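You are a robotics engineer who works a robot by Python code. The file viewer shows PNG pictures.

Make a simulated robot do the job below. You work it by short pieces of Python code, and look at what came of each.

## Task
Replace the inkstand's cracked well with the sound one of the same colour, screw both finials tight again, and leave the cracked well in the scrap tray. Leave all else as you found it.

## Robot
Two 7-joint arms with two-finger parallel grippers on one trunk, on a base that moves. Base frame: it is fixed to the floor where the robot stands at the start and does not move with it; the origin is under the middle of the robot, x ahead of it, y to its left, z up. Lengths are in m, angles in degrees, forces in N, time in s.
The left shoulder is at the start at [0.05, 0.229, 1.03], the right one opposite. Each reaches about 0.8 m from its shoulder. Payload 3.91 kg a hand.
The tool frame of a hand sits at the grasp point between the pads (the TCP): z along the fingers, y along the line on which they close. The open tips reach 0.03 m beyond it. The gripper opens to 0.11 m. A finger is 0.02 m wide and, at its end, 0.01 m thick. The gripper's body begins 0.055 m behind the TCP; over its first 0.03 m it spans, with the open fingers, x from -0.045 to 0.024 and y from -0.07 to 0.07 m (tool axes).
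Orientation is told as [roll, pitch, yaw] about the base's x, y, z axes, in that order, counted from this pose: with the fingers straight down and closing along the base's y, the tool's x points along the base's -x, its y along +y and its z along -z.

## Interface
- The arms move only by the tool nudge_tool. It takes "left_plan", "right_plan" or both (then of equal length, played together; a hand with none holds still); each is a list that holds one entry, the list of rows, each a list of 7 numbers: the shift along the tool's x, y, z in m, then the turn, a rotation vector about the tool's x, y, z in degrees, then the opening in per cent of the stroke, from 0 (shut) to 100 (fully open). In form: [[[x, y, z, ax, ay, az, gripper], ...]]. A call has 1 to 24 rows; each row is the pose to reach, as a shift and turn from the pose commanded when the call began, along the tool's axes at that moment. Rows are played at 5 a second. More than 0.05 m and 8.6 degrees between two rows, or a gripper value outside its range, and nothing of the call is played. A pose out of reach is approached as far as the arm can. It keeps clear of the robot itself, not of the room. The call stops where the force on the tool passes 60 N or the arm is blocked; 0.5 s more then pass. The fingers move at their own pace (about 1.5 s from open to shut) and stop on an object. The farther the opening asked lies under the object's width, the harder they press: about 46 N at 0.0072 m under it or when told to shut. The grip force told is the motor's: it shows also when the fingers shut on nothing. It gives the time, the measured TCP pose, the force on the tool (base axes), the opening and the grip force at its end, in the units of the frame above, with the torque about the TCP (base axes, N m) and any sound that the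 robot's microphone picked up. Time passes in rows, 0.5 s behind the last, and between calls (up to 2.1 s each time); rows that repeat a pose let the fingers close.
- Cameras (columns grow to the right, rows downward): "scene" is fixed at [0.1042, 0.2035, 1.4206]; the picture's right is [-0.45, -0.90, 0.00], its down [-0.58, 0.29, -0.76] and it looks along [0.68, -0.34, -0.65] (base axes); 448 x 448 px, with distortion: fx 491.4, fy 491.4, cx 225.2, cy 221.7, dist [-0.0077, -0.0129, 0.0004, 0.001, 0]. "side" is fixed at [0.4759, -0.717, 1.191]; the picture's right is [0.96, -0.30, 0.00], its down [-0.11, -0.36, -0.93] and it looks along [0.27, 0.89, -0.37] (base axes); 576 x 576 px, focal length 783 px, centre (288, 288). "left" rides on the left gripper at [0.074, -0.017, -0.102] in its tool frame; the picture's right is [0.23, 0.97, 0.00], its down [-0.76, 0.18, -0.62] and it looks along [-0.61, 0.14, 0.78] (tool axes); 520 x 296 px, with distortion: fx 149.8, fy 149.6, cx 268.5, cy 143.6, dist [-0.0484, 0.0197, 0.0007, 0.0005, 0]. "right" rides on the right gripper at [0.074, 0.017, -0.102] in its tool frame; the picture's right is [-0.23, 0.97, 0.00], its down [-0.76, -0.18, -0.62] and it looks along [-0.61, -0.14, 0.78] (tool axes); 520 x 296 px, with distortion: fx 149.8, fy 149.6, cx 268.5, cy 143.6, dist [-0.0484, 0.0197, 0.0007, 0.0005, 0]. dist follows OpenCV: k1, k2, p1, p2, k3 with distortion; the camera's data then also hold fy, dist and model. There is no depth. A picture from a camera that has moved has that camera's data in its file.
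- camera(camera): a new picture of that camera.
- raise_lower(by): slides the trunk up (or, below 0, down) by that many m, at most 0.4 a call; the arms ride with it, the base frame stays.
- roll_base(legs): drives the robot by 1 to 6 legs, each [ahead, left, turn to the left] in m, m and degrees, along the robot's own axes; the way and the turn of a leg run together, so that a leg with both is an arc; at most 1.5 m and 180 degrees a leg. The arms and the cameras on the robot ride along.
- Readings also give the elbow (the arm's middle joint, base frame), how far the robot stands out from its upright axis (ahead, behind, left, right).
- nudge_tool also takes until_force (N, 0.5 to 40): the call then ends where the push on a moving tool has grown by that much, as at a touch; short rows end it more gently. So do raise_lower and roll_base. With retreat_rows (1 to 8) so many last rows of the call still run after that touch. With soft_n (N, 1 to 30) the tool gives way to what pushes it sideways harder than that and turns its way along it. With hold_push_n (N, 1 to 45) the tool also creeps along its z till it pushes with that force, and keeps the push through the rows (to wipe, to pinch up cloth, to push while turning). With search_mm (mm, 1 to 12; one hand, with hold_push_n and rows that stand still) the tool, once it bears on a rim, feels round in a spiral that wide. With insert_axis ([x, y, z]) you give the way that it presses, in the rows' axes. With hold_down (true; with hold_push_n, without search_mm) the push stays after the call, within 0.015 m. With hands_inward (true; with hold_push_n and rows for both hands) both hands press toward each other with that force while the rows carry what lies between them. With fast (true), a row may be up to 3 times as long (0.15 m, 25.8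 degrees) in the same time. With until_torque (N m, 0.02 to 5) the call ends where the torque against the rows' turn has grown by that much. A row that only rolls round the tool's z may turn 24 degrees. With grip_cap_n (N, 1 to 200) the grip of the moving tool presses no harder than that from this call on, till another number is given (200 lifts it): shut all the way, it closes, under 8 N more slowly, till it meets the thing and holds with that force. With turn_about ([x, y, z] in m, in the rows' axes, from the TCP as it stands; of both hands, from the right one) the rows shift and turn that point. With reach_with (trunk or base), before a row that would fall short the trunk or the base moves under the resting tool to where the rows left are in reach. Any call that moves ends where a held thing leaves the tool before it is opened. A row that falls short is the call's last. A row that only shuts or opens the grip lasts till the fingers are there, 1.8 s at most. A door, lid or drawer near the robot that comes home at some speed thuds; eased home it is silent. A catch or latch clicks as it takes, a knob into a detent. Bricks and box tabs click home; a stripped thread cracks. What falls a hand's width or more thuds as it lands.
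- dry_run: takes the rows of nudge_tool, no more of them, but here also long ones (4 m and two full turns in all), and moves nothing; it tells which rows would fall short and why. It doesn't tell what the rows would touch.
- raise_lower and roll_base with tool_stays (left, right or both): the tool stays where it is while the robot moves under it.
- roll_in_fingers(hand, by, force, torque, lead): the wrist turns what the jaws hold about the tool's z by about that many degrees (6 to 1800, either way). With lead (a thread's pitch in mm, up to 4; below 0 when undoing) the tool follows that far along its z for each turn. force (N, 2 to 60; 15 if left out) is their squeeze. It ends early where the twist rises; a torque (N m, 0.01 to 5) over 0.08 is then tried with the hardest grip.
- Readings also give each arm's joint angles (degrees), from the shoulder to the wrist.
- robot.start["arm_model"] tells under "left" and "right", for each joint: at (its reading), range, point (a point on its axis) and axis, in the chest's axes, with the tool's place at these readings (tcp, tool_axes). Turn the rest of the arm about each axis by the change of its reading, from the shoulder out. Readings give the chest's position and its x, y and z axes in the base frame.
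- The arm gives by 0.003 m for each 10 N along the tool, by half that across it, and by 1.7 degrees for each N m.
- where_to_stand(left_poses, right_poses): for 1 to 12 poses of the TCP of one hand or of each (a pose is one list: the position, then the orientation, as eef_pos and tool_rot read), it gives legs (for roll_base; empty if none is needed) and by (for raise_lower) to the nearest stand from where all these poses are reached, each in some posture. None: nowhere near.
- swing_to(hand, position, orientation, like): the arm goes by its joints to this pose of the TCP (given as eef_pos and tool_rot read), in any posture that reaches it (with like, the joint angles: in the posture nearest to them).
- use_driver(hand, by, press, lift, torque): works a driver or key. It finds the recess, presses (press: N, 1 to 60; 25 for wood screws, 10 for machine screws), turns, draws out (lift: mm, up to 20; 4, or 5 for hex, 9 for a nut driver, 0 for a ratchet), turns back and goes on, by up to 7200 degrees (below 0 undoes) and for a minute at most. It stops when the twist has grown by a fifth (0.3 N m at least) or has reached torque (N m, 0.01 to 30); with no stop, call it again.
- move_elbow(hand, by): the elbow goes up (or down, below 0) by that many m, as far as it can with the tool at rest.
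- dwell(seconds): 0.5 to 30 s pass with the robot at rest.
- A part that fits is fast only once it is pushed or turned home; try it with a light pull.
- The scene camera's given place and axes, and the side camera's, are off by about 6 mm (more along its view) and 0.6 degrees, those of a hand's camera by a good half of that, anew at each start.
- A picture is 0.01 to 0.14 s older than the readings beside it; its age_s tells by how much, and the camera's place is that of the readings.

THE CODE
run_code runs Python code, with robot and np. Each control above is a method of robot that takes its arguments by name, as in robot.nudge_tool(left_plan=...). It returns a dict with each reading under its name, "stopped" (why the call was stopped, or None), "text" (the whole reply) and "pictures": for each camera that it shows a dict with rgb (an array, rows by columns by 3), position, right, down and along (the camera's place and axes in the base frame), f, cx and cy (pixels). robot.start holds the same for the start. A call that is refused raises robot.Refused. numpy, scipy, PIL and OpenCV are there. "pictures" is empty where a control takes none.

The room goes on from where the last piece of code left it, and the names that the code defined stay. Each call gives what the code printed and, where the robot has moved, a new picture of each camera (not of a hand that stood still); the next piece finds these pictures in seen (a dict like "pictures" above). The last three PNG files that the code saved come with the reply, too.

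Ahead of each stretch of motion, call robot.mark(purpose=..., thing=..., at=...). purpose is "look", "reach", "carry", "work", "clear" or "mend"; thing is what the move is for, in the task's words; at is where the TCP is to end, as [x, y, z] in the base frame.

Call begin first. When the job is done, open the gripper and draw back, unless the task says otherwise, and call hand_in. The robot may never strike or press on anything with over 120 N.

Request:
begin()

```text
The code runs in /workdir/runs/start0.
clock: 0.0
left_eef_pos: [0.5265, 0.2201, 0.9903]
left_tool_rot: [0.0, -0.1, 0.0]
left_force: [0.3, -0.9, 0.3]
left_torque: [-0.01, 0.0, 0.01]
left_grip_width: 0.1099
left_finger_force: 0.1
left_joint angles: [93.4, 34.8, -66.8, 78.2, 87.5, -115.2, 43.4]
left_elbow: [0.3162, 0.3895, 1.055]
right_eef_pos: [0.5056, -0.2772, 1.0028]
right_tool_rot: [0.0, 0.0, 0.1]
right_force: [0.0, 0.2, -0.1]
right_torque: [0.04, -0.01, -0.02]
right_grip_width: 0.11
right_finger_force: 0.1
right_joint angles: [97.0, 44.6, -70.2, 82.2, -88.1, 115.2, -141.0]
right_elbow: [0.2821, -0.4348, 1.0636]
trunk travel left (down, up): [-0.25, 0.253]
robot x, y, heading: [-0.0018, -0.0011, 0.2]
stands out: [0.574, 0.295, 0.463, 0.503]
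chest position: [0.0012, -0.0006, 1.0295]
chest axes: [[1.0, 0.0, 0.0], [0.0, 1.0, 0.0], [0.0, 0.0, 1.0]]
at 0 s; pictures: scene, right, left, side
```

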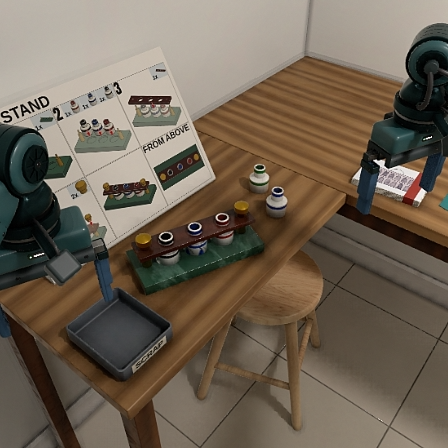

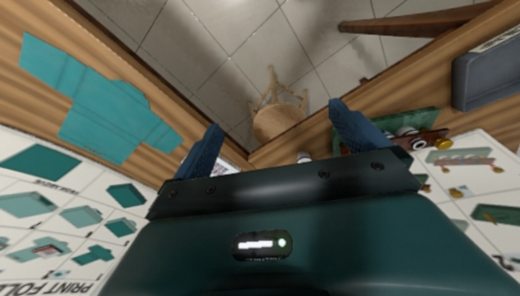

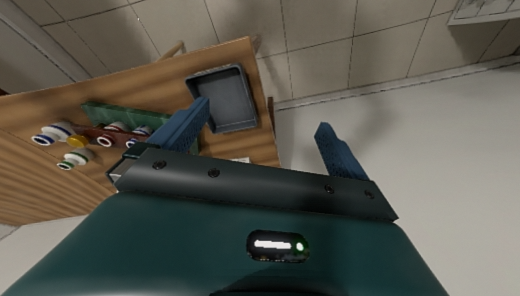

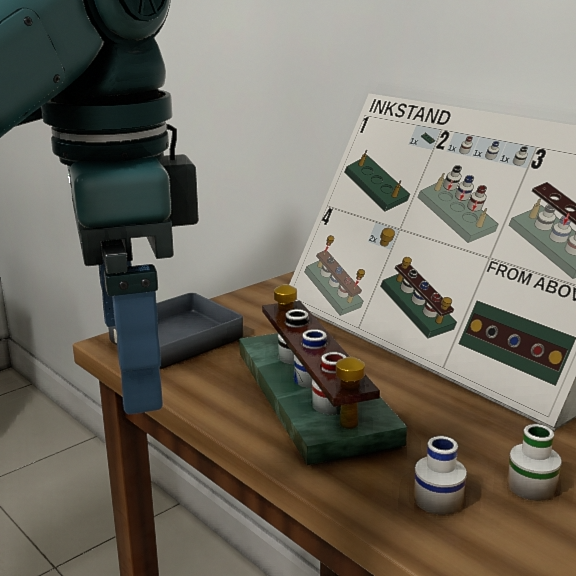

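```python
import numpy as np, cv2
from PIL import Image
print(robot.start.keys())
P=robot.start['pictures']
for k,v in P.items():
    print(k,{a:(b if a!='rgb' else b.shape) for a,b in v.items()})
print(robot.start['arm_model'])
def crop(p,x0,y0,x1,y1,s,name):
    im=Image.fromarray(p['rgb'] if isinstance(p,dict) else p).crop((x0,y0,x1,y1)).resize((int((x1-x0)*s),int((y1-y0)*s)),Image.BICUBIC); im.save(name)
crop(P['scene'],110,150,310,300,5,'a.png')
crop(P['side'],230,270,576,530,3.2,'b.png')
crop(P['side'],290,80,576,420,3.2,'c.png')
```

```text
dict_keys(['stopped', 'text', 'clock', 'left_eef_pos', 'left_tool_rot', 'left_force', 'left_torque', 'left_grip_width', 'left_finger_force', 'left_joint angles', 'left_elbow', 'right_eef_pos', 'right_tool_rot', 'right_force', 'right_torque', 'right_grip_width', 'right_finger_force', 'right_joint angles', 'right_elbow', 'trunk travel left (down, up)', 'robot x, y, heading', 'stands out', 'chest position', 'chest axes', 'pictures', 'arm_model'])
scene {'position': array([0.1042, 0.2035, 1.4206]), 'right': array([-0.445 , -0.8955,  0.    ]), 'down': array([-0.5799,  0.2881, -0.762 ]), 'along': array([ 0.6824, -0.3391, -0.6476]), 'f': 491.4, 'cx': 225.2, 'cy': 221.7, 'fy': 491.4, 'dist': array([-0.0077, -0.0129,  0.0004,  0.001 ,  0.    ]), 'model': 'radial', 'age_s': 0.1, 'rgb': (448, 448, 3)}
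right {'position': array([ 0.4298, -0.2606,  1.1031]), 'right': array([2.282e-01, 9.736e-01, 5.000e-04]), 'down': array([ 0.7606, -0.1786,  0.6242]), 'along': array([ 0.6079, -0.142 , -0.7812]), 'f': 149.8, 'cx': 268.5, 'cy': 143.6, 'fy': 149.6, 'dist': array([-0.0484,  0.0197,  0.0007,  0.0005,  0.    ]), 'model': 'radial', 'age_s': 0.038, 'rgb': (296, 520, 3)}
left {'position': array([0.4521, 0.2022, 1.091 ]), 'right': array([-2.271e-01,  9.738e-01, -9.000e-04]), 'down': array([0.7615, 0.1782, 0.6231]), 'along': array([ 0.607 ,  0.1409, -0.7821]), 'f': 149.8, 'cx': 268.5, 'cy': 143.6, 'fy': 149.6, 'dist': array([-0.0484,  0.0197,  0.0007,  0.0005,  0.    ]), 'model': 'radial', 'age_s': 0.049, 'rgb': (296, 520, 3)}
side {'position': array([ 0.4759, -0.717 ,  1.191 ]), 'right': array([ 0.9552, -0.296 ,  0.    ]), 'down': array([-0.1107, -0.3574, -0.9274]), 'along': array([ 0.2745,  0.8858, -0.3741]), 'f': 782.6, 'cx': 288.0, 'cy': 288.0, 'age_s': 0.109, 'rgb': (576, 576, 3)}
{'left': {'at': [93.39, 34.83, -66.8, 78.19, 87.52, -115.17, 43.39], 'range': [[-66.0, 170.0], [-23.0, 147.0], [-147.0, 147.0], [2.0, 144.0], [-164.0, 164.0], [-115.0, 115.0], [-172.0, 172.0]], 'point': [[0.05, 0.1646, 0.0], [0.05, 0.229, 0.0], [0.1262, 0.2821, 0.0045], [0.314, 0.3909, 0.0235], [0.3912, 0.3455, 0.0635], [0.5254, 0.2187, 0.1503], [0.5254, 0.2187, 0.0953]], 'axis': [[0.0, -1.0, 0.0], [-0.0591, 0.0, 0.9983], [-0.8195, -0.5711, -0.0485], [0.2789, -0.3234, -0.9042], [-0.6579, 0.6216, -0.4252], [-0.6869, -0.7268, 0.0003], [0.0002, 0.0001, 1.0]], 'slides': [False, False, False, False, False, False, False], 'tcp': [0.5254, 0.2187, -0.0397], 'tool_axes': [[-1.0, -0.0001, 0.0002], [-0.0001, 1.0, -0.0001], [-0.0002, -0.0001, -1.0]]}, 'right': {'at': [97.02, 44.56, -70.17, 82.2, -88.12, 115.16,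 -141.02], 'range': [[-66.0, 170.0], [-23.0, 147.0], [-147.0, 147.0], [2.0, 144.0], [-164.0, 164.0], [-115.0, 115.0], [-172.0, 172.0]], 'point': [[0.05, -0.1646, 0.0], [0.05, -0.229, 0.0], [0.1158, -0.2943, 0.0081], [0.2815, -0.4331, 0.0353], [0.3614, -0.3942, 0.0767], [0.505, -0.2782, 0.1635], [0.505, -0.2781, 0.1085]], 'axis': [[0.0, -1.0, 0.0], [0.1222, 0.0, -0.9925], [0.7072, -0.7016, 0.087], [-0.3511, -0.2417, 0.9046], [0.7039, 0.5689, 0.4252], [-0.6286, 0.7778, 0.0], [0.0, 0.0, -1.0]], 'slides': [False, False, False, False, False, False, False], 'tcp': [0.505, -0.2781, -0.0265], 'tool_axes': [[-1.0, 0.0006, 0.0], [0.0006, 1.0, 0.0], [0.0, 0.0, -1.0]]}}
at 0 s; pictures: a.png, b.png, c.png
```

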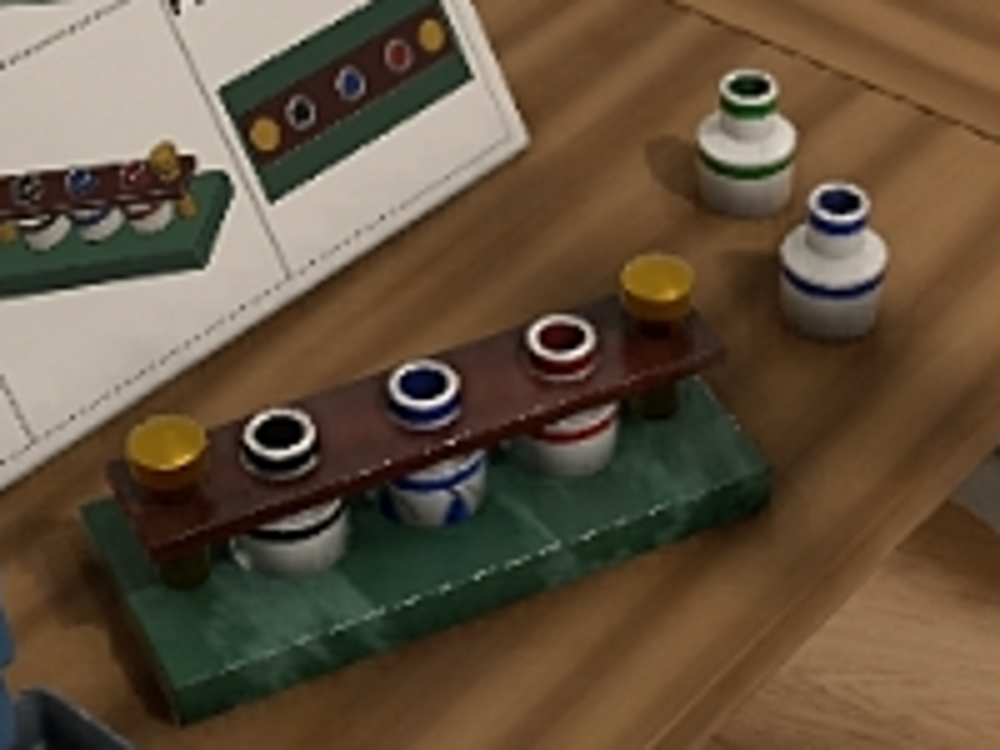

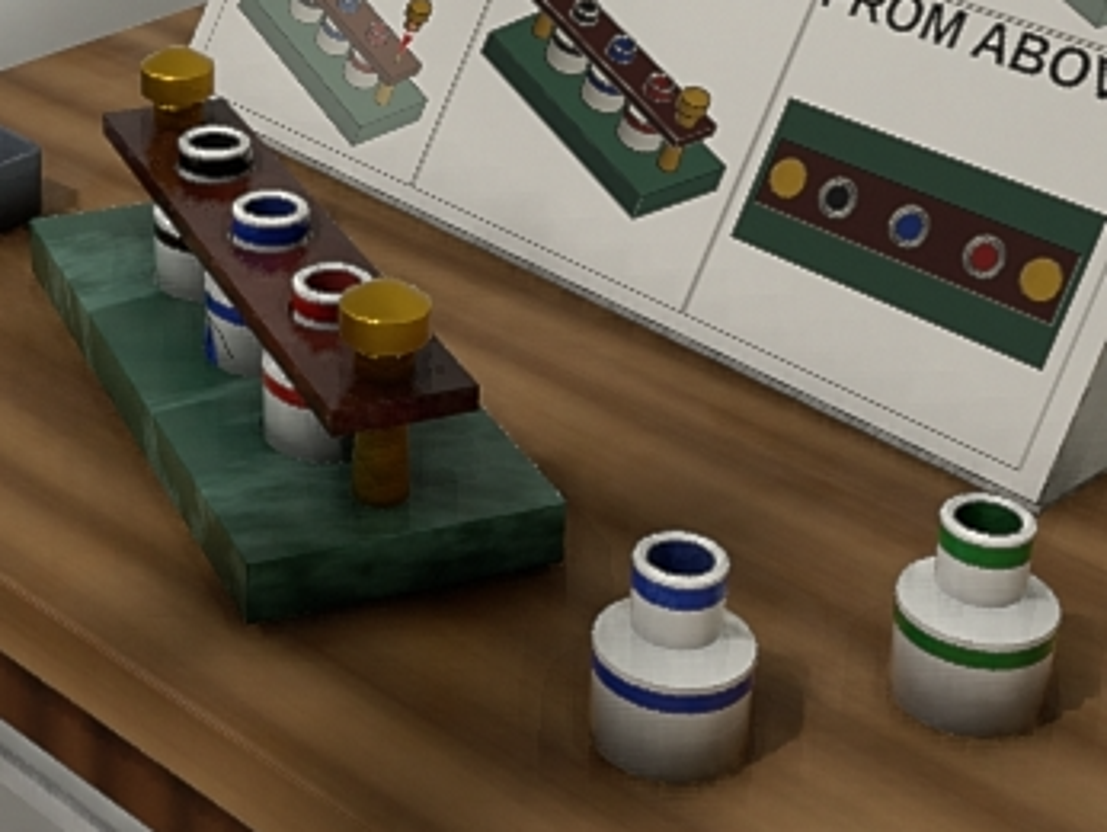

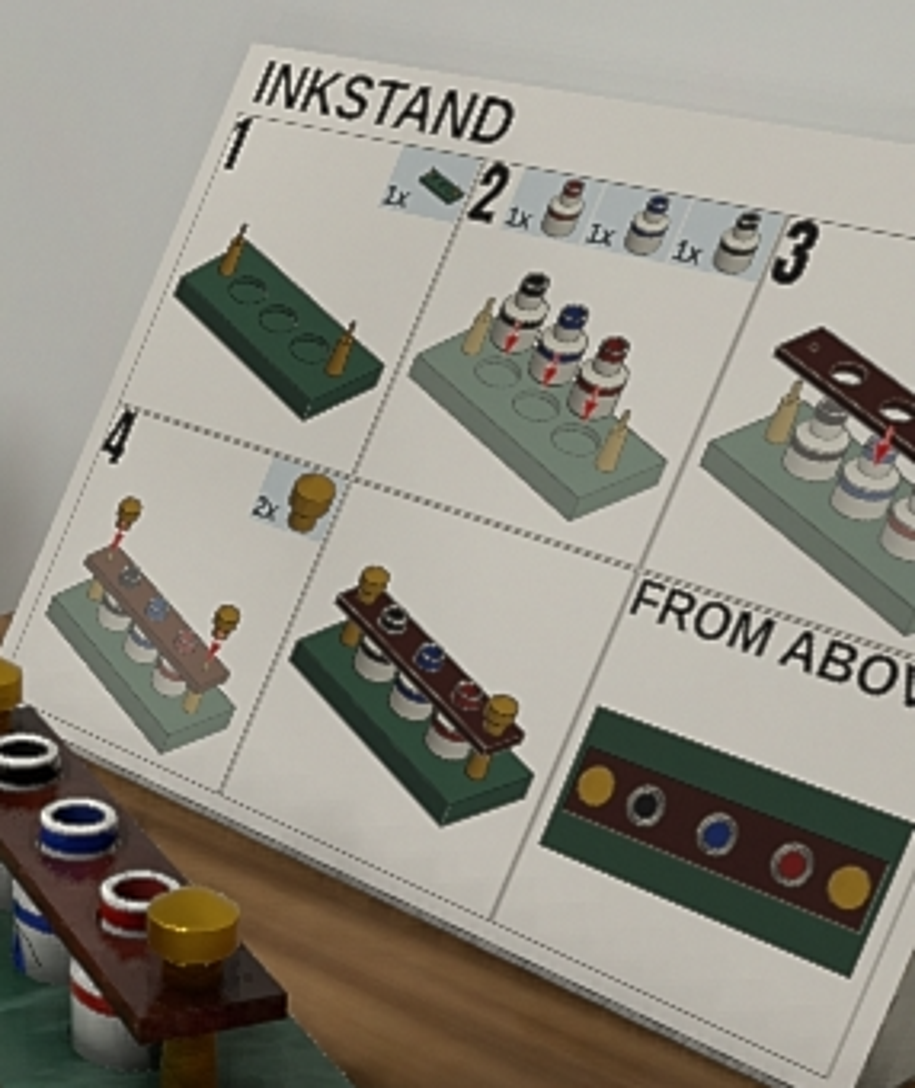

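```python
def avg(cam,n=6):
    ps=[]
    for i in range(n):
        r=robot.camera(camera=cam)
        p=r['pictures'][cam]; ps.append(p['rgb'].astype(np.float32))
    q=dict(p); q['rgb']=np.clip(np.mean(ps,0)+.5,0,255).astype(np.uint8); return q
S0={c:avg(c) for c in ['scene','side','left','right']}
def ray(p,u,v):
    K=np.array([[p['f'],0,p['cx']],[0,p.get('fy',p['f']),p['cy']],[0,0,1.]])
    d=np.array(p.get('dist',np.zeros(5)),float)
    xy=cv2.undistortPointsIter(np.array([[[u,v]]],float),K,d,None,None,(cv2.TERM_CRITERIA_COUNT|cv2.TERM_CRITERIA_EPS,100,1e-9))[0,0]
    r=xy[0]*np.array(p['right'])+xy[1]*np.array(p['down'])+np.array(p['along'])
    return np.array(p['position'],float),r/np.linalg.norm(r)
def proj(p,X):
    X=np.atleast_2d(X)-np.array(p['position'])
    c=np.stack([X@np.array(p['right']),X@np.array(p['down']),X@np.array(p['along'])],1)
    x=c[:,0]/c[:,2];y=c[:,1]/c[:,2]
    k1,k2,p1,p2,k3=p.get('dist',np.zeros(5))
    r2=x*x+y*y;g=1+k1*r2+k2*r2**2+k3*r2**3
    xd=x*g+2*p1*x*y+p2*(r2+2*x*x);yd=y*g+p1*(r2+2*y*y)+2*p2*x*y
    return np.stack([p['f']*xd+p['cx'],p.get('fy',p['f'])*yd+p['cy']],1)
def tri(obs):
    A=np.zeros((3,3));b=np.zeros(3);rs=[]
    for p,u,v in obs:
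        o,d=ray(p,u,v);M=np.eye(3)-np.outer(d,d);A+=M;b+=M@o;rs.append((o,M))
    X=np.linalg.solve(A,b)
    return X,[float(np.linalg.norm(M@(X-o))) for o,M in rs]
def onz(p,u,v,z):
    o,d=ray(p,u,v);return o+d*(z-o[2])/d[2]
from PIL import ImageDraw
def gcrop(p,x0,y0,x1,y1,s,name,step=10,pts=None,gamma=1.0):
    rgb=p['rgb'] if isinstance(p,dict) else p
    if gamma!=1: rgb=(255*(rgb/255.)**gamma).astype(np.uint8)
    im=Image.fromarray(rgb).crop((x0,y0,x1,y1)).resize((int((x1-x0)*s),int((y1-y0)*s)),Image.LANCZOS)
    d=ImageDraw.Draw(im)
    for x in range((x0//step+1)*step,x1,step):
        X=(x-x0+.5)*s; d.line([X,0,X,8],fill=(255,255,0)); d.text((X+2,8),str(x),fill=(255,255,0))
    for y in range((y0//step+1)*step,y1,step):
        Y=(y-y0+.5)*s; d.line([0,Y,8,Y],fill=(255,255,0)); d.text((10,Y-5),str(y),fill=(255,255,0))
    if pts is not None:
        for u,v in pts:
            X=(u-x0+.5)*s;Y=(v-y0+.5)*s; d.ellipse([X-1.2,Y-1.2,X+1.2,Y+1.2],fill=(255,0,255))
    if name: im.save(name)
    return im
gcrop(S0['scene'],120,155,300,300,6,'a.png',gamma=.8)
gcrop(S0['side'],230,275,420,475,6,'b.png',gamma=.8)
gcrop(S0['scene'],0,40,230,260,5,'c.png')
```

```text
at 0 s; pictures: a.png, b.png, c.png
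```

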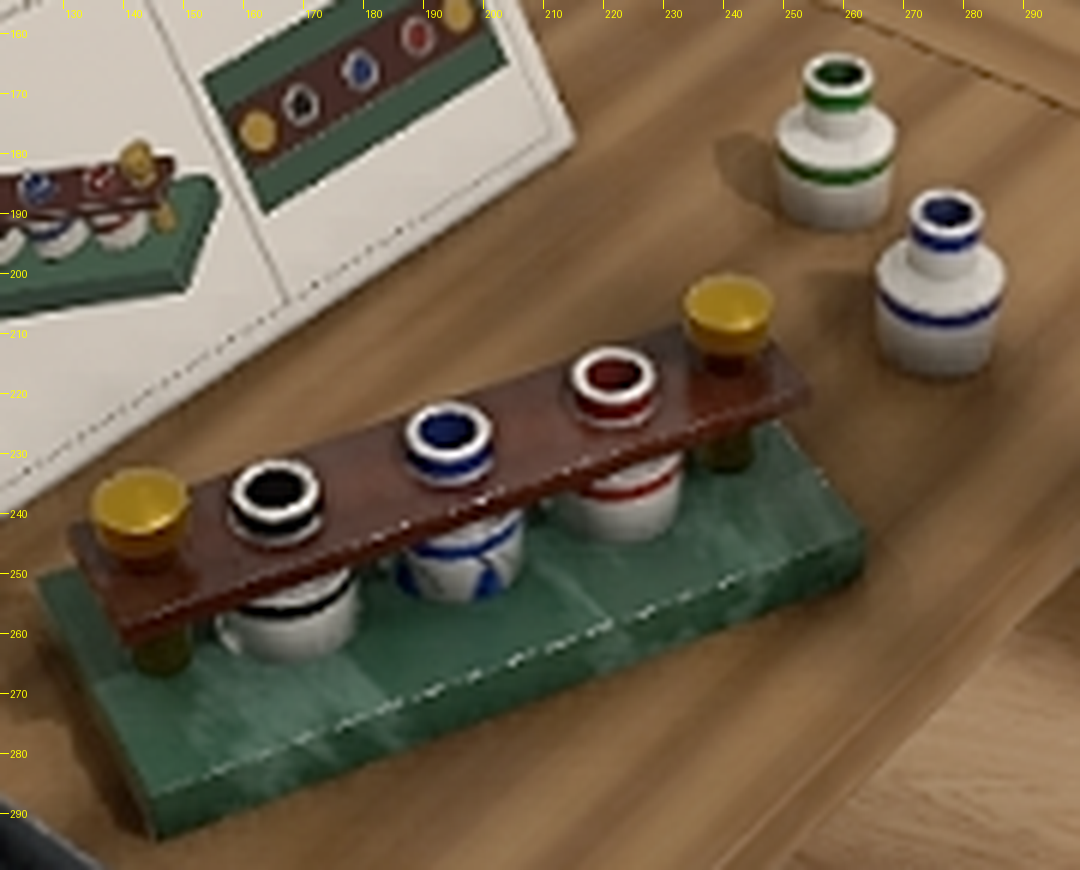

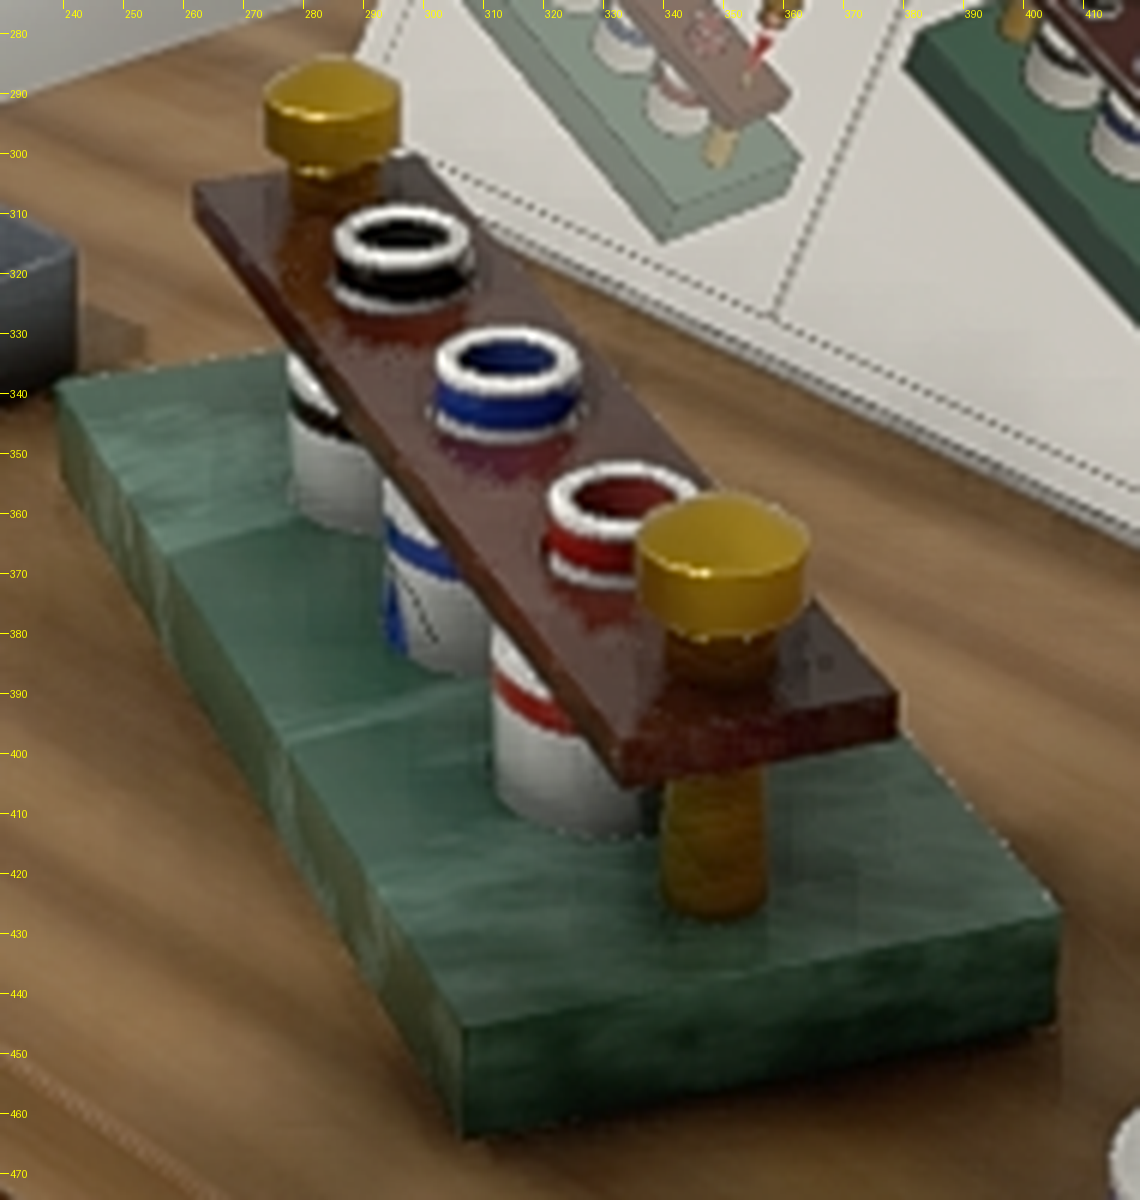

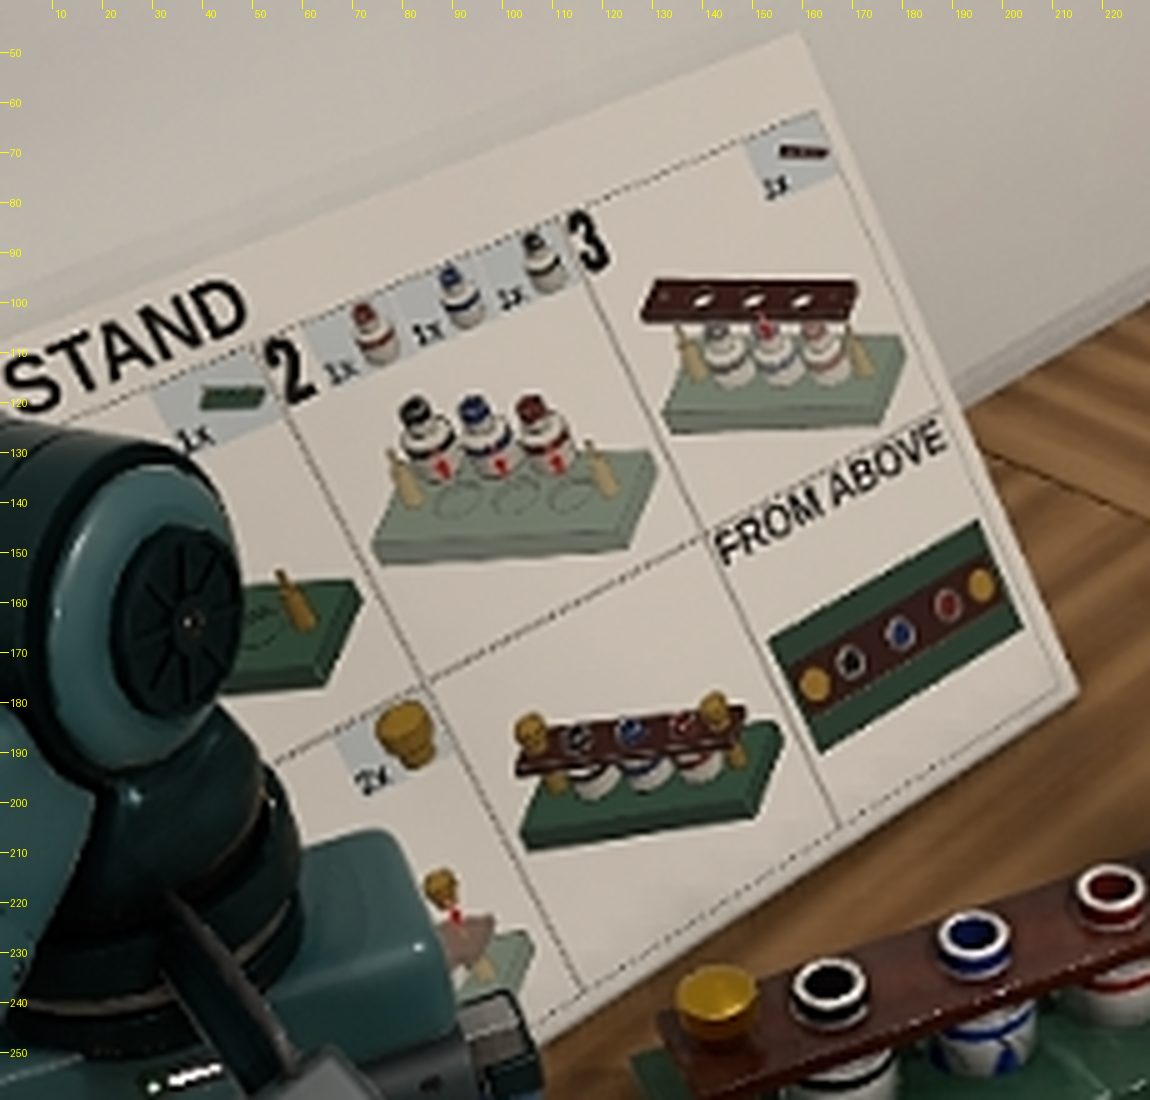

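```python
sc,sd=S0['scene'],S0['side']
def a(X,Y): return (120+X/6-.5,155+Y/6-.5)
def b(X,Y): return (230+X/6-.5,275+Y/6-.5)
gcrop(sd,400,410,576,530,6,'a.png',gamma=.8)
feat={'finL':(a(139,499),b(333,92)),'finR':(a(728,300),b(724,535)),
'black':(a(275,489),b(403,235)),'blue':(a(449,429),b(508,360)),'red':(a(613,374),b(626,497)),
'yokeFL':(a(120,632),b(194,186)),'yokeFR':(a(811,390),b(622,740)),'yokeBL':(a(68,524),b(420,154)),
'baseFL':(a(155,801),b(56,385)),'baseFR':(a(866,530),b(465,1027)),'baseFRb':(a(863,570),b(465,1140)),
'spB':(a(946,211),(230+681/3.2-.5,270+558/3.2-.5)),'spG':(a(838,73),(230+988/3.2-.5,270+517/3.2-.5))}
T0={}
for k,(p,q) in feat.items():
    X,e=tri([(sc,*p),(sd,*q)]);T0[k]=X;print(k,X.round(4),np.round(e,4))
gcrop(S0['left'],0,20,300,210,4,'b.png',gamma=.8)
gcrop(S0['right'],260,20,520,210,4,'c.png',gamma=.8)
```

```text
finL [0.7128 0.0554 0.8643] [0.0016 0.0016]
finR [ 0.7167 -0.1334  0.8656] [0.002 0.002]
black [0.7135 0.0155 0.8518] [0.0013 0.0013]
blue [ 0.7146 -0.0397  0.8521] [0.0016 0.0016]
red [ 0.7156 -0.0939  0.8524] [0.0015 0.0015]
yokeFL [0.6898 0.0719 0.8407] [0.0008 0.0008]
yokeFR [ 0.694  -0.15    0.8423] [0.0008 0.0008]
yokeBL [0.7352 0.0715 0.8426] [0.0018 0.0018]
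baseFL [0.6626 0.0758 0.8006] [0.0003 0.0003]
baseFR [ 0.668  -0.157   0.8025] [0.0013 0.0013]
baseFRb [ 0.6685 -0.1578  0.7838] [0.0021 0.0021]
spB [ 0.7572 -0.2367  0.8378] [0.0021 0.0021]
spG [ 0.8422 -0.2438  0.8385] [0.0024 0.0024]
at 0 s; pictures: a.png, b.png, c.png
```

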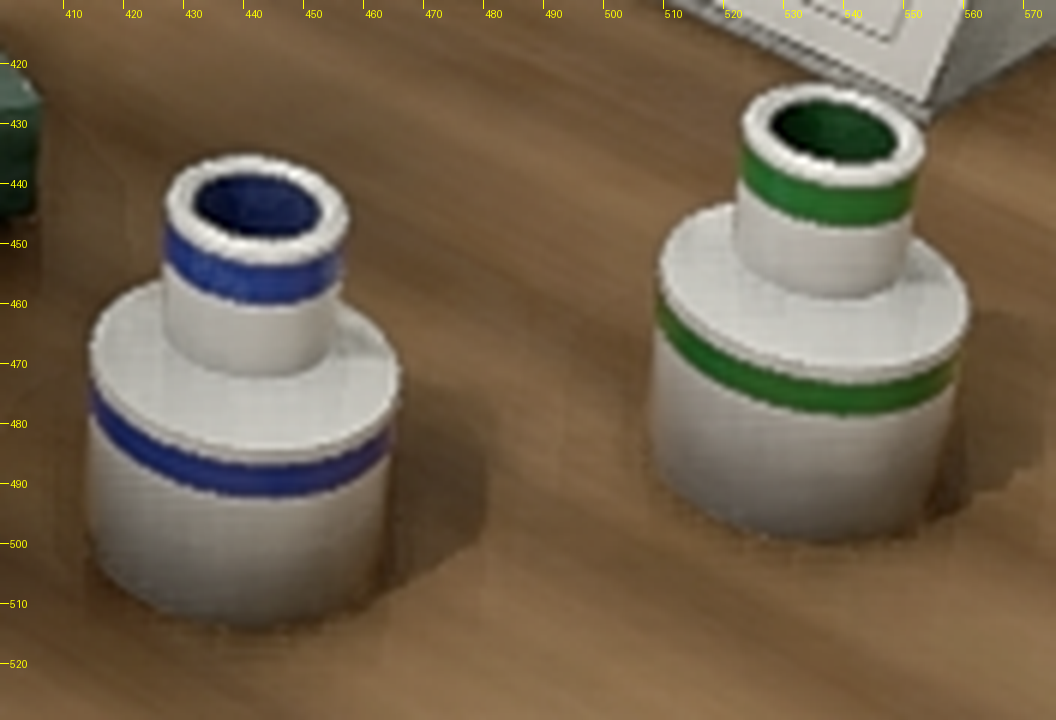

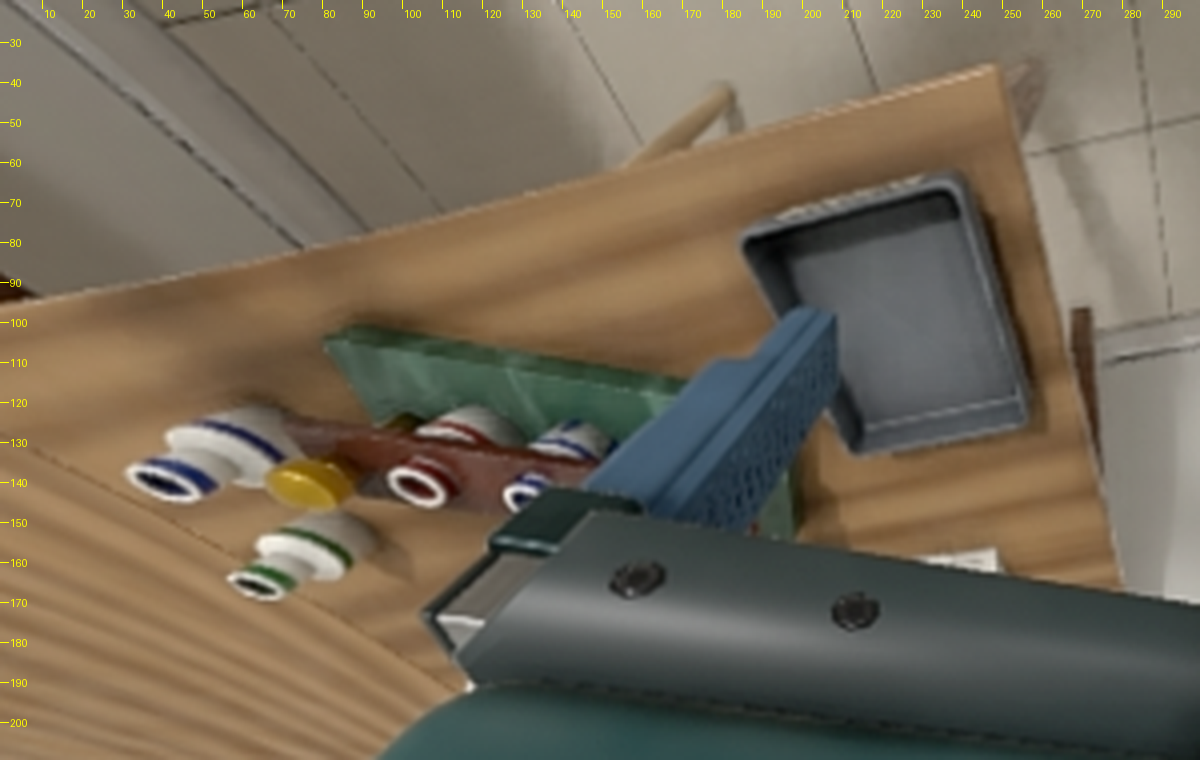

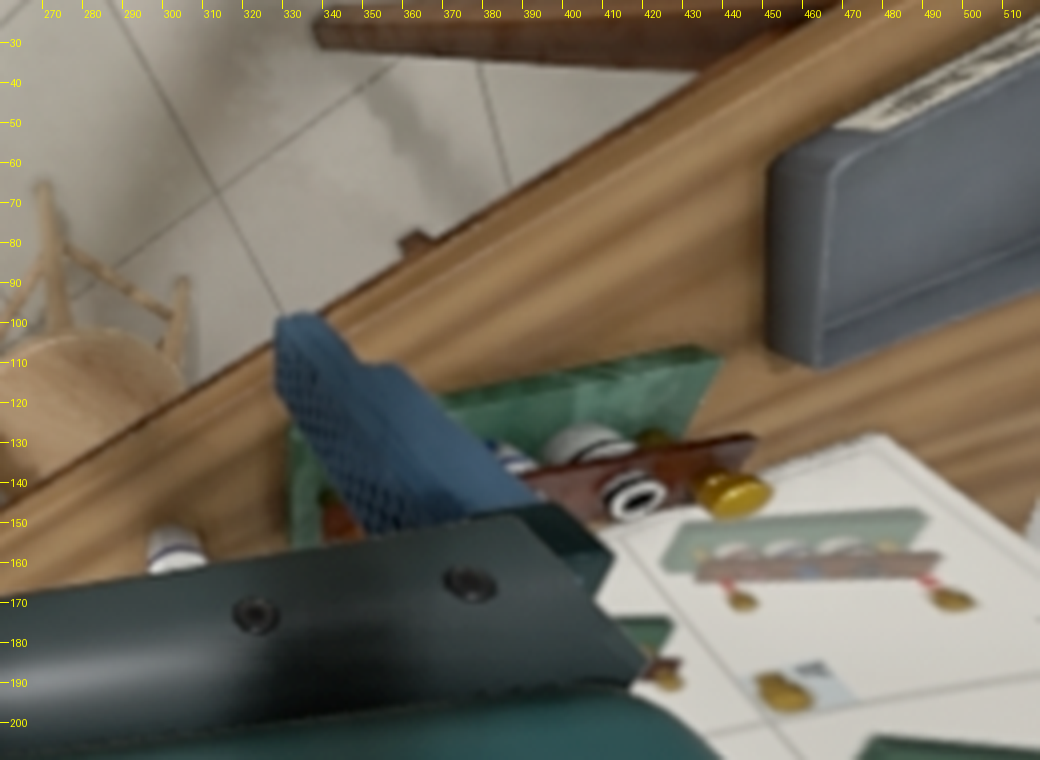

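```python
gcrop(sc,0,180,448,448,2.6,'a.png',step=20,gamma=.8)
gcrop(sd,0,240,576,576,2.0,'b.png',step=20,gamma=.8)
ZT=0.783
for n,(u,v) in {'corner':(125,412),'edgeR':(345,197),'leftedge':(0,290),'boardR':(215,178),'boardL':(107,247),'t2edge':(448,232)}.items():
    print(n,onz(sc,u,v,ZT).round(3))
for n,(u,v) in {'corner':(74,346),'edge':(330,540),'boardR':(553,430),'boardL':(290,295)}.items():
    print(n,onz(sd,u,v,ZT).round(3))
print('boardTL?',)
for u,v in [(67,327),(119,289),(173,329),(122,372)]: print('tray',onz(sc,u,v,ZT+0.028).round(3))
for u,v in [(198,397),(298,427),(318,346)]: print('stool foot',onz(sc,u,v,0).round(3))
print(onz(sc,275,287,0.45))
L=[[0.713,0.055,0.86,0,0,0],[0.62,0.19,0.83,0,0,0],[0.715,-0.04,0.84,0,0,0]]
Rr=[[0.717,-0.133,0.86,0,0,0],[0.757,-0.237,0.82,0,0,0],[0.715,-0.04,0.84,0,0,0]]
r=robot.where_to_stand(left_poses=L,right_poses=Rr);print(r['text'])
```

```text
corner [0.475 0.174 0.783]
edgeR [ 0.735 -0.395  0.783]
leftedge [0.786 0.299 0.783]
boardR [ 0.921 -0.177  0.783]
boardL [0.809 0.103 0.783]
t2edge [ 0.554 -0.507  0.783]
corner [0.481 0.149 0.783]
edge [ 0.652 -0.259  0.783]
boardR [ 0.911 -0.175  0.783]
boardL [0.77  0.224 0.783]
boardTL?
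tray [0.631 0.212 0.811]
tray [0.671 0.118 0.811]
tray [0.556 0.068 0.811]
tray [0.518 0.16  0.811]
stool foot [ 0.877 -0.085  0.   ]
stool foot [ 0.654 -0.313  0.   ]
stool foot [ 0.868 -0.532  0.   ]
[ 0.83038687 -0.3039915   0.45      ]
legs: [[0.225, -0.075, 0.0]]
by: 0.0
at 0 s; pictures: scene, side, a.png, b.png
```

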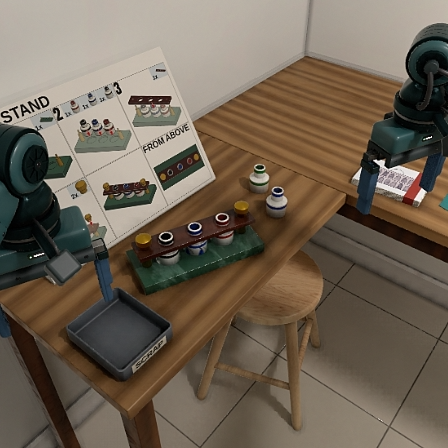

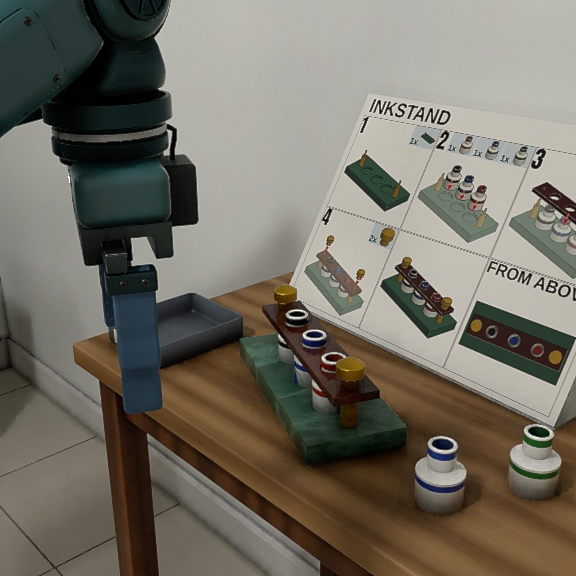

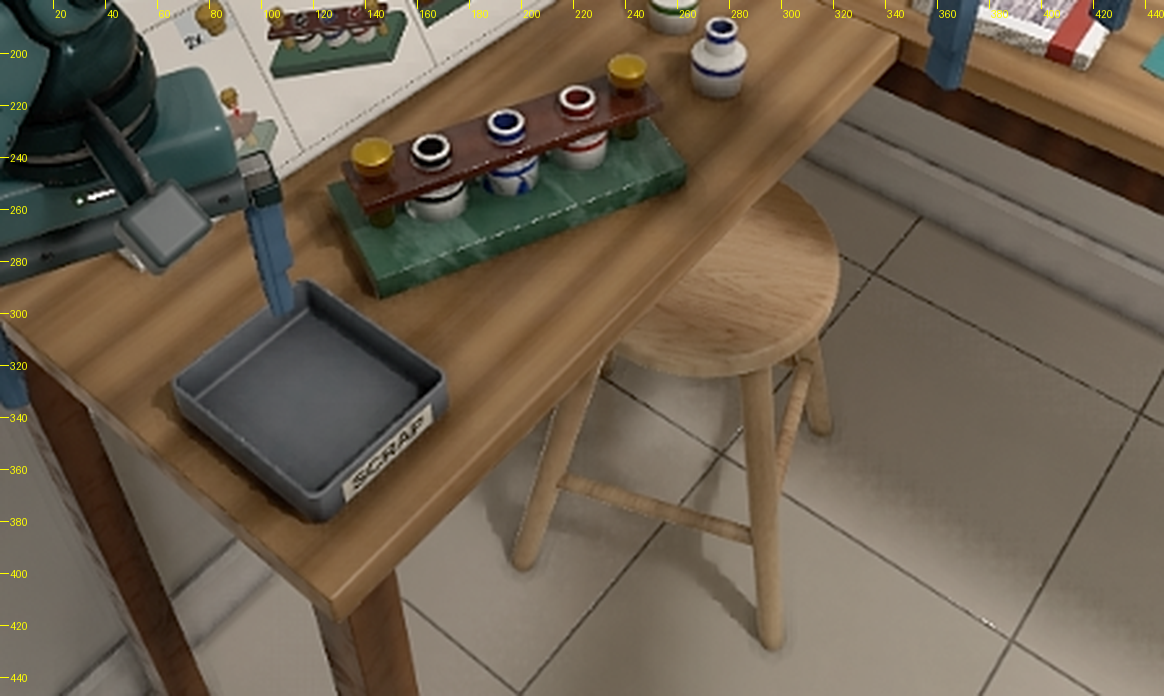

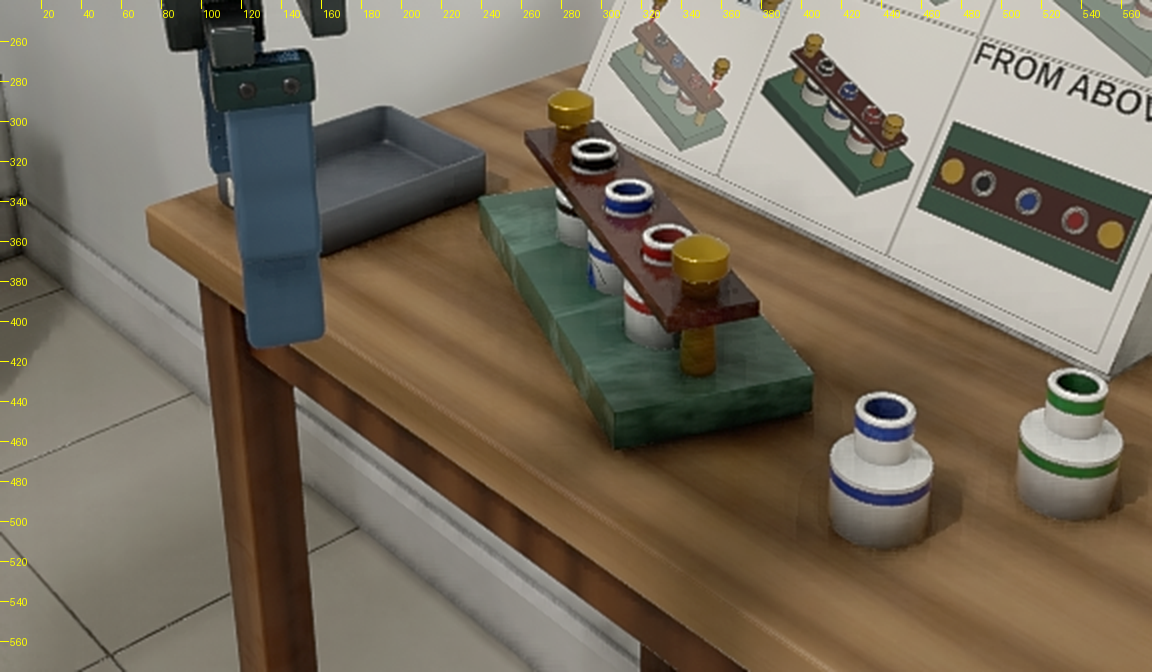

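```python
from scipy.spatial.transform import Rotation as Rot
from scipy.optimize import least_squares
AM=robot.start['arm_model']
R0=np.diag([-1.,1,-1])
def rpy2R(rpy): return Rot.from_euler('xyz',rpy,degrees=True).as_matrix()@R0
def R2rpy(R): return Rot.from_matrix(R@R0.T).as_euler('xyz',degrees=True)
def fk(h,q,pts=False):
    m=AM[h];R=np.eye(3);t=np.zeros(3);P=[]
    for i in range(7):
        ax=np.array(m['axis'][i]);ax=ax/np.linalg.norm(ax);p=np.array(m['point'][i])
        P.append(R@p+t)
        Ri=Rot.from_rotvec(ax*np.radians(q[i]-m['at'][i])).as_matrix()
        t=t+R@(p-Ri@p);R=R@Ri
    o=(R@np.array(m['tcp'])+t, R@np.array(m['tool_axes']).T)
    return (*o,np.array(P)) if pts else o
def ik(h,pos,rpy,chest,head=0,q0=None):
    Rc=Rot.from_euler('z',head,degrees=True).as_matrix()
    p=Rc.T@(np.array(pos)-chest);Rt=Rc.T@rpy2R(rpy)
    rg=np.array(AM[h]['range']);q0=np.array(AM[h]['at'] if q0 is None else q0);q0=np.clip(q0,rg[:,0]+1,rg[:,1]-1)
    def f(q):
        t,R=fk(h,q);return np.r_[(t-p)*1000,Rot.from_matrix(R@Rt.T).as_rotvec()*200,(q-q0)*0.003]
    s=least_squares(f,q0,bounds=(rg[:,0]+.5,rg[:,1]-.5));return s.x,np.linalg.norm(s.fun[:6])
print('leg foot',onz(S0['right'],338,27,0).round(3),onz(S0['right'],338,31,0).round(3),onz(S0['right'],339,24,0).round(3), onz(S0['left'],258,35,0).round(3))
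for ch in [np.array([0.19,-0.07,1.03]),np.array([0.19,-0.07,1.10])]:
  print(ch)
  for h,pos,rpy in [('left',[.713,.055,.884],[0,0,0]),('left',[.713,.055,.95],[0,0,0]),('left',[.715,-.04,.86],[0,0,-90]),('left',[.715,-.04,.86],[0,0,90]),('left',[.594,.14,.86],[0,0,0]),('right',[.717,-.133,.884],[0,0,0]),('right',[.717,-.133,.95],[0,0,0]),('right',[.757,-.237,.85],[0,0,0]),('right',[.715,-.04,.87],[0,0,0]),('right',[.715,-.04,.94],[0,0,0]),('right',[.594,.14,.86],[0,0,45]),('right',[.715,-.04,.86],[0,0,90]),('left',[.757,-.237,.85],[0,0,-30])]:
    q,e=ik(h,pos,rpy,ch);print(h,pos,rpy,q.round(0),round(e,1))
```

```text
leg foot [0.521 0.14  0.   ] [0.541 0.141 0.   ] [0.508 0.145 0.   ] [0.503 0.148 0.   ]
[ 0.19 -0.07  1.03]
left [0.713, 0.055, 0.884] [0, 0, 0] [  83.   26.  -72.   82.   82. -104.   54.] 0.0
left [0.713, 0.055, 0.95] [0, 0, 0] [  90.   24.  -69.   79.   86. -110.   54.] 0.0
left [0.715, -0.04, 0.86] [0, 0, -90] [ 85.  12. -78.  73.  82. -99. -31.] 0.0
left [0.715, -0.04, 0.86] [0, 0, 90] [  79.   10.  -68.   73.   73. -105.  148.] 0.0
left [0.594, 0.14, 0.86] [0, 0, 0] [  77.   52.  -70.  117.   87. -102.   63.] 0.0
right [0.717, -0.133, 0.884] [0, 0, 0] [  87.   17.  -77.   75.  -96.  101. -122.] 0.0
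right [0.717, -0.133, 0.95] [0, 0, 0] [  94.   15.  -75.   72.  -92.  107. -123.] 0.0
right [0.757, -0.237, 0.85] [0, 0, 0] [  84.   27.  -78.   71.  -98.   97. -138.] 0.0
right [0.715, -0.04, 0.87] [0, 0, 0] [  87.    2.  -79.   63.  -98.   98. -120.] 0.0
right [0.715, -0.04, 0.94] [0, 0, 0] [  94.    0.  -76.   59.  -93.  104. -121.] 0.0
right [0.594, 0.14, 0.86] [0, 0, 45] [  93.  -22.  -90.   57.  -87.   89. -145.] 7.7
right [0.715, -0.04, 0.86] [0, 0, 90] [ 106.    7. -109.   89.  -90.   70. -171.] 89.6
left [0.757, -0.237, 0.85] [0, 0, -30] [ 91. -22. -90.  29.  90. -83.  21.] 37.2
[ 0.19 -0.07  1.1 ]
left [0.713, 0.055, 0.884] [0, 0, 0] [ 77.  27. -75.  83.  77. -97.  53.] 0.0
left [0.713, 0.055, 0.95] [0, 0, 0] [  83.   26.  -72.   82.   82. -104.   54.] 0.0
left [0.715, -0.04, 0.86] [0, 0, -90] [ 79.  12. -82.  72.  78. -92. -31.] 0.0
left [0.715, -0.04, 0.86] [0, 0, 90] [  71.   10.  -69.   72.   67. -100.  146.] 0.0
left [0.594, 0.14, 0.86] [0, 0, 0] [ 69.  53. -75. 116.  78. -94.  61.] 0.0
right [0.717, -0.133, 0.884] [0, 0, 0] [  80.   18.  -80.   76. -101.   95. -123.] 0.0
right [0.717, -0.133, 0.95] [0, 0, 0] [  87.   17.  -77.   76.  -96.  101. -122.] 0.0
right [0.757, -0.237, 0.85] [0, 0, 0] [  78.   27.  -80.   69. -102.   90. -138.] 0.0
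right [0.715, -0.04, 0.87] [0, 0, 0] [  80.    2.  -82.   62. -102.   92. -120.] 0.0
right [0.715, -0.04, 0.94] [0, 0, 0] [  87.    2.  -79.   63.  -98.   98. -120.] 0.0
right [0.594, 0.14, 0.86] [0, 0, 45] [  82.  -22.  -90.   57.  -98.   87. -146.] 8.2
right [0.715, -0.04, 0.86] [0, 0, 90] [ 106.    2. -123.   88.  -90.   56. -171.] 81.9
left [0.757, -0.237, 0.85] [0, 0, -30] [ 83. -22. -90.  28.  84. -78.  21.] 39.0
at 0 s; pictures: none, as the robot has not moved
```

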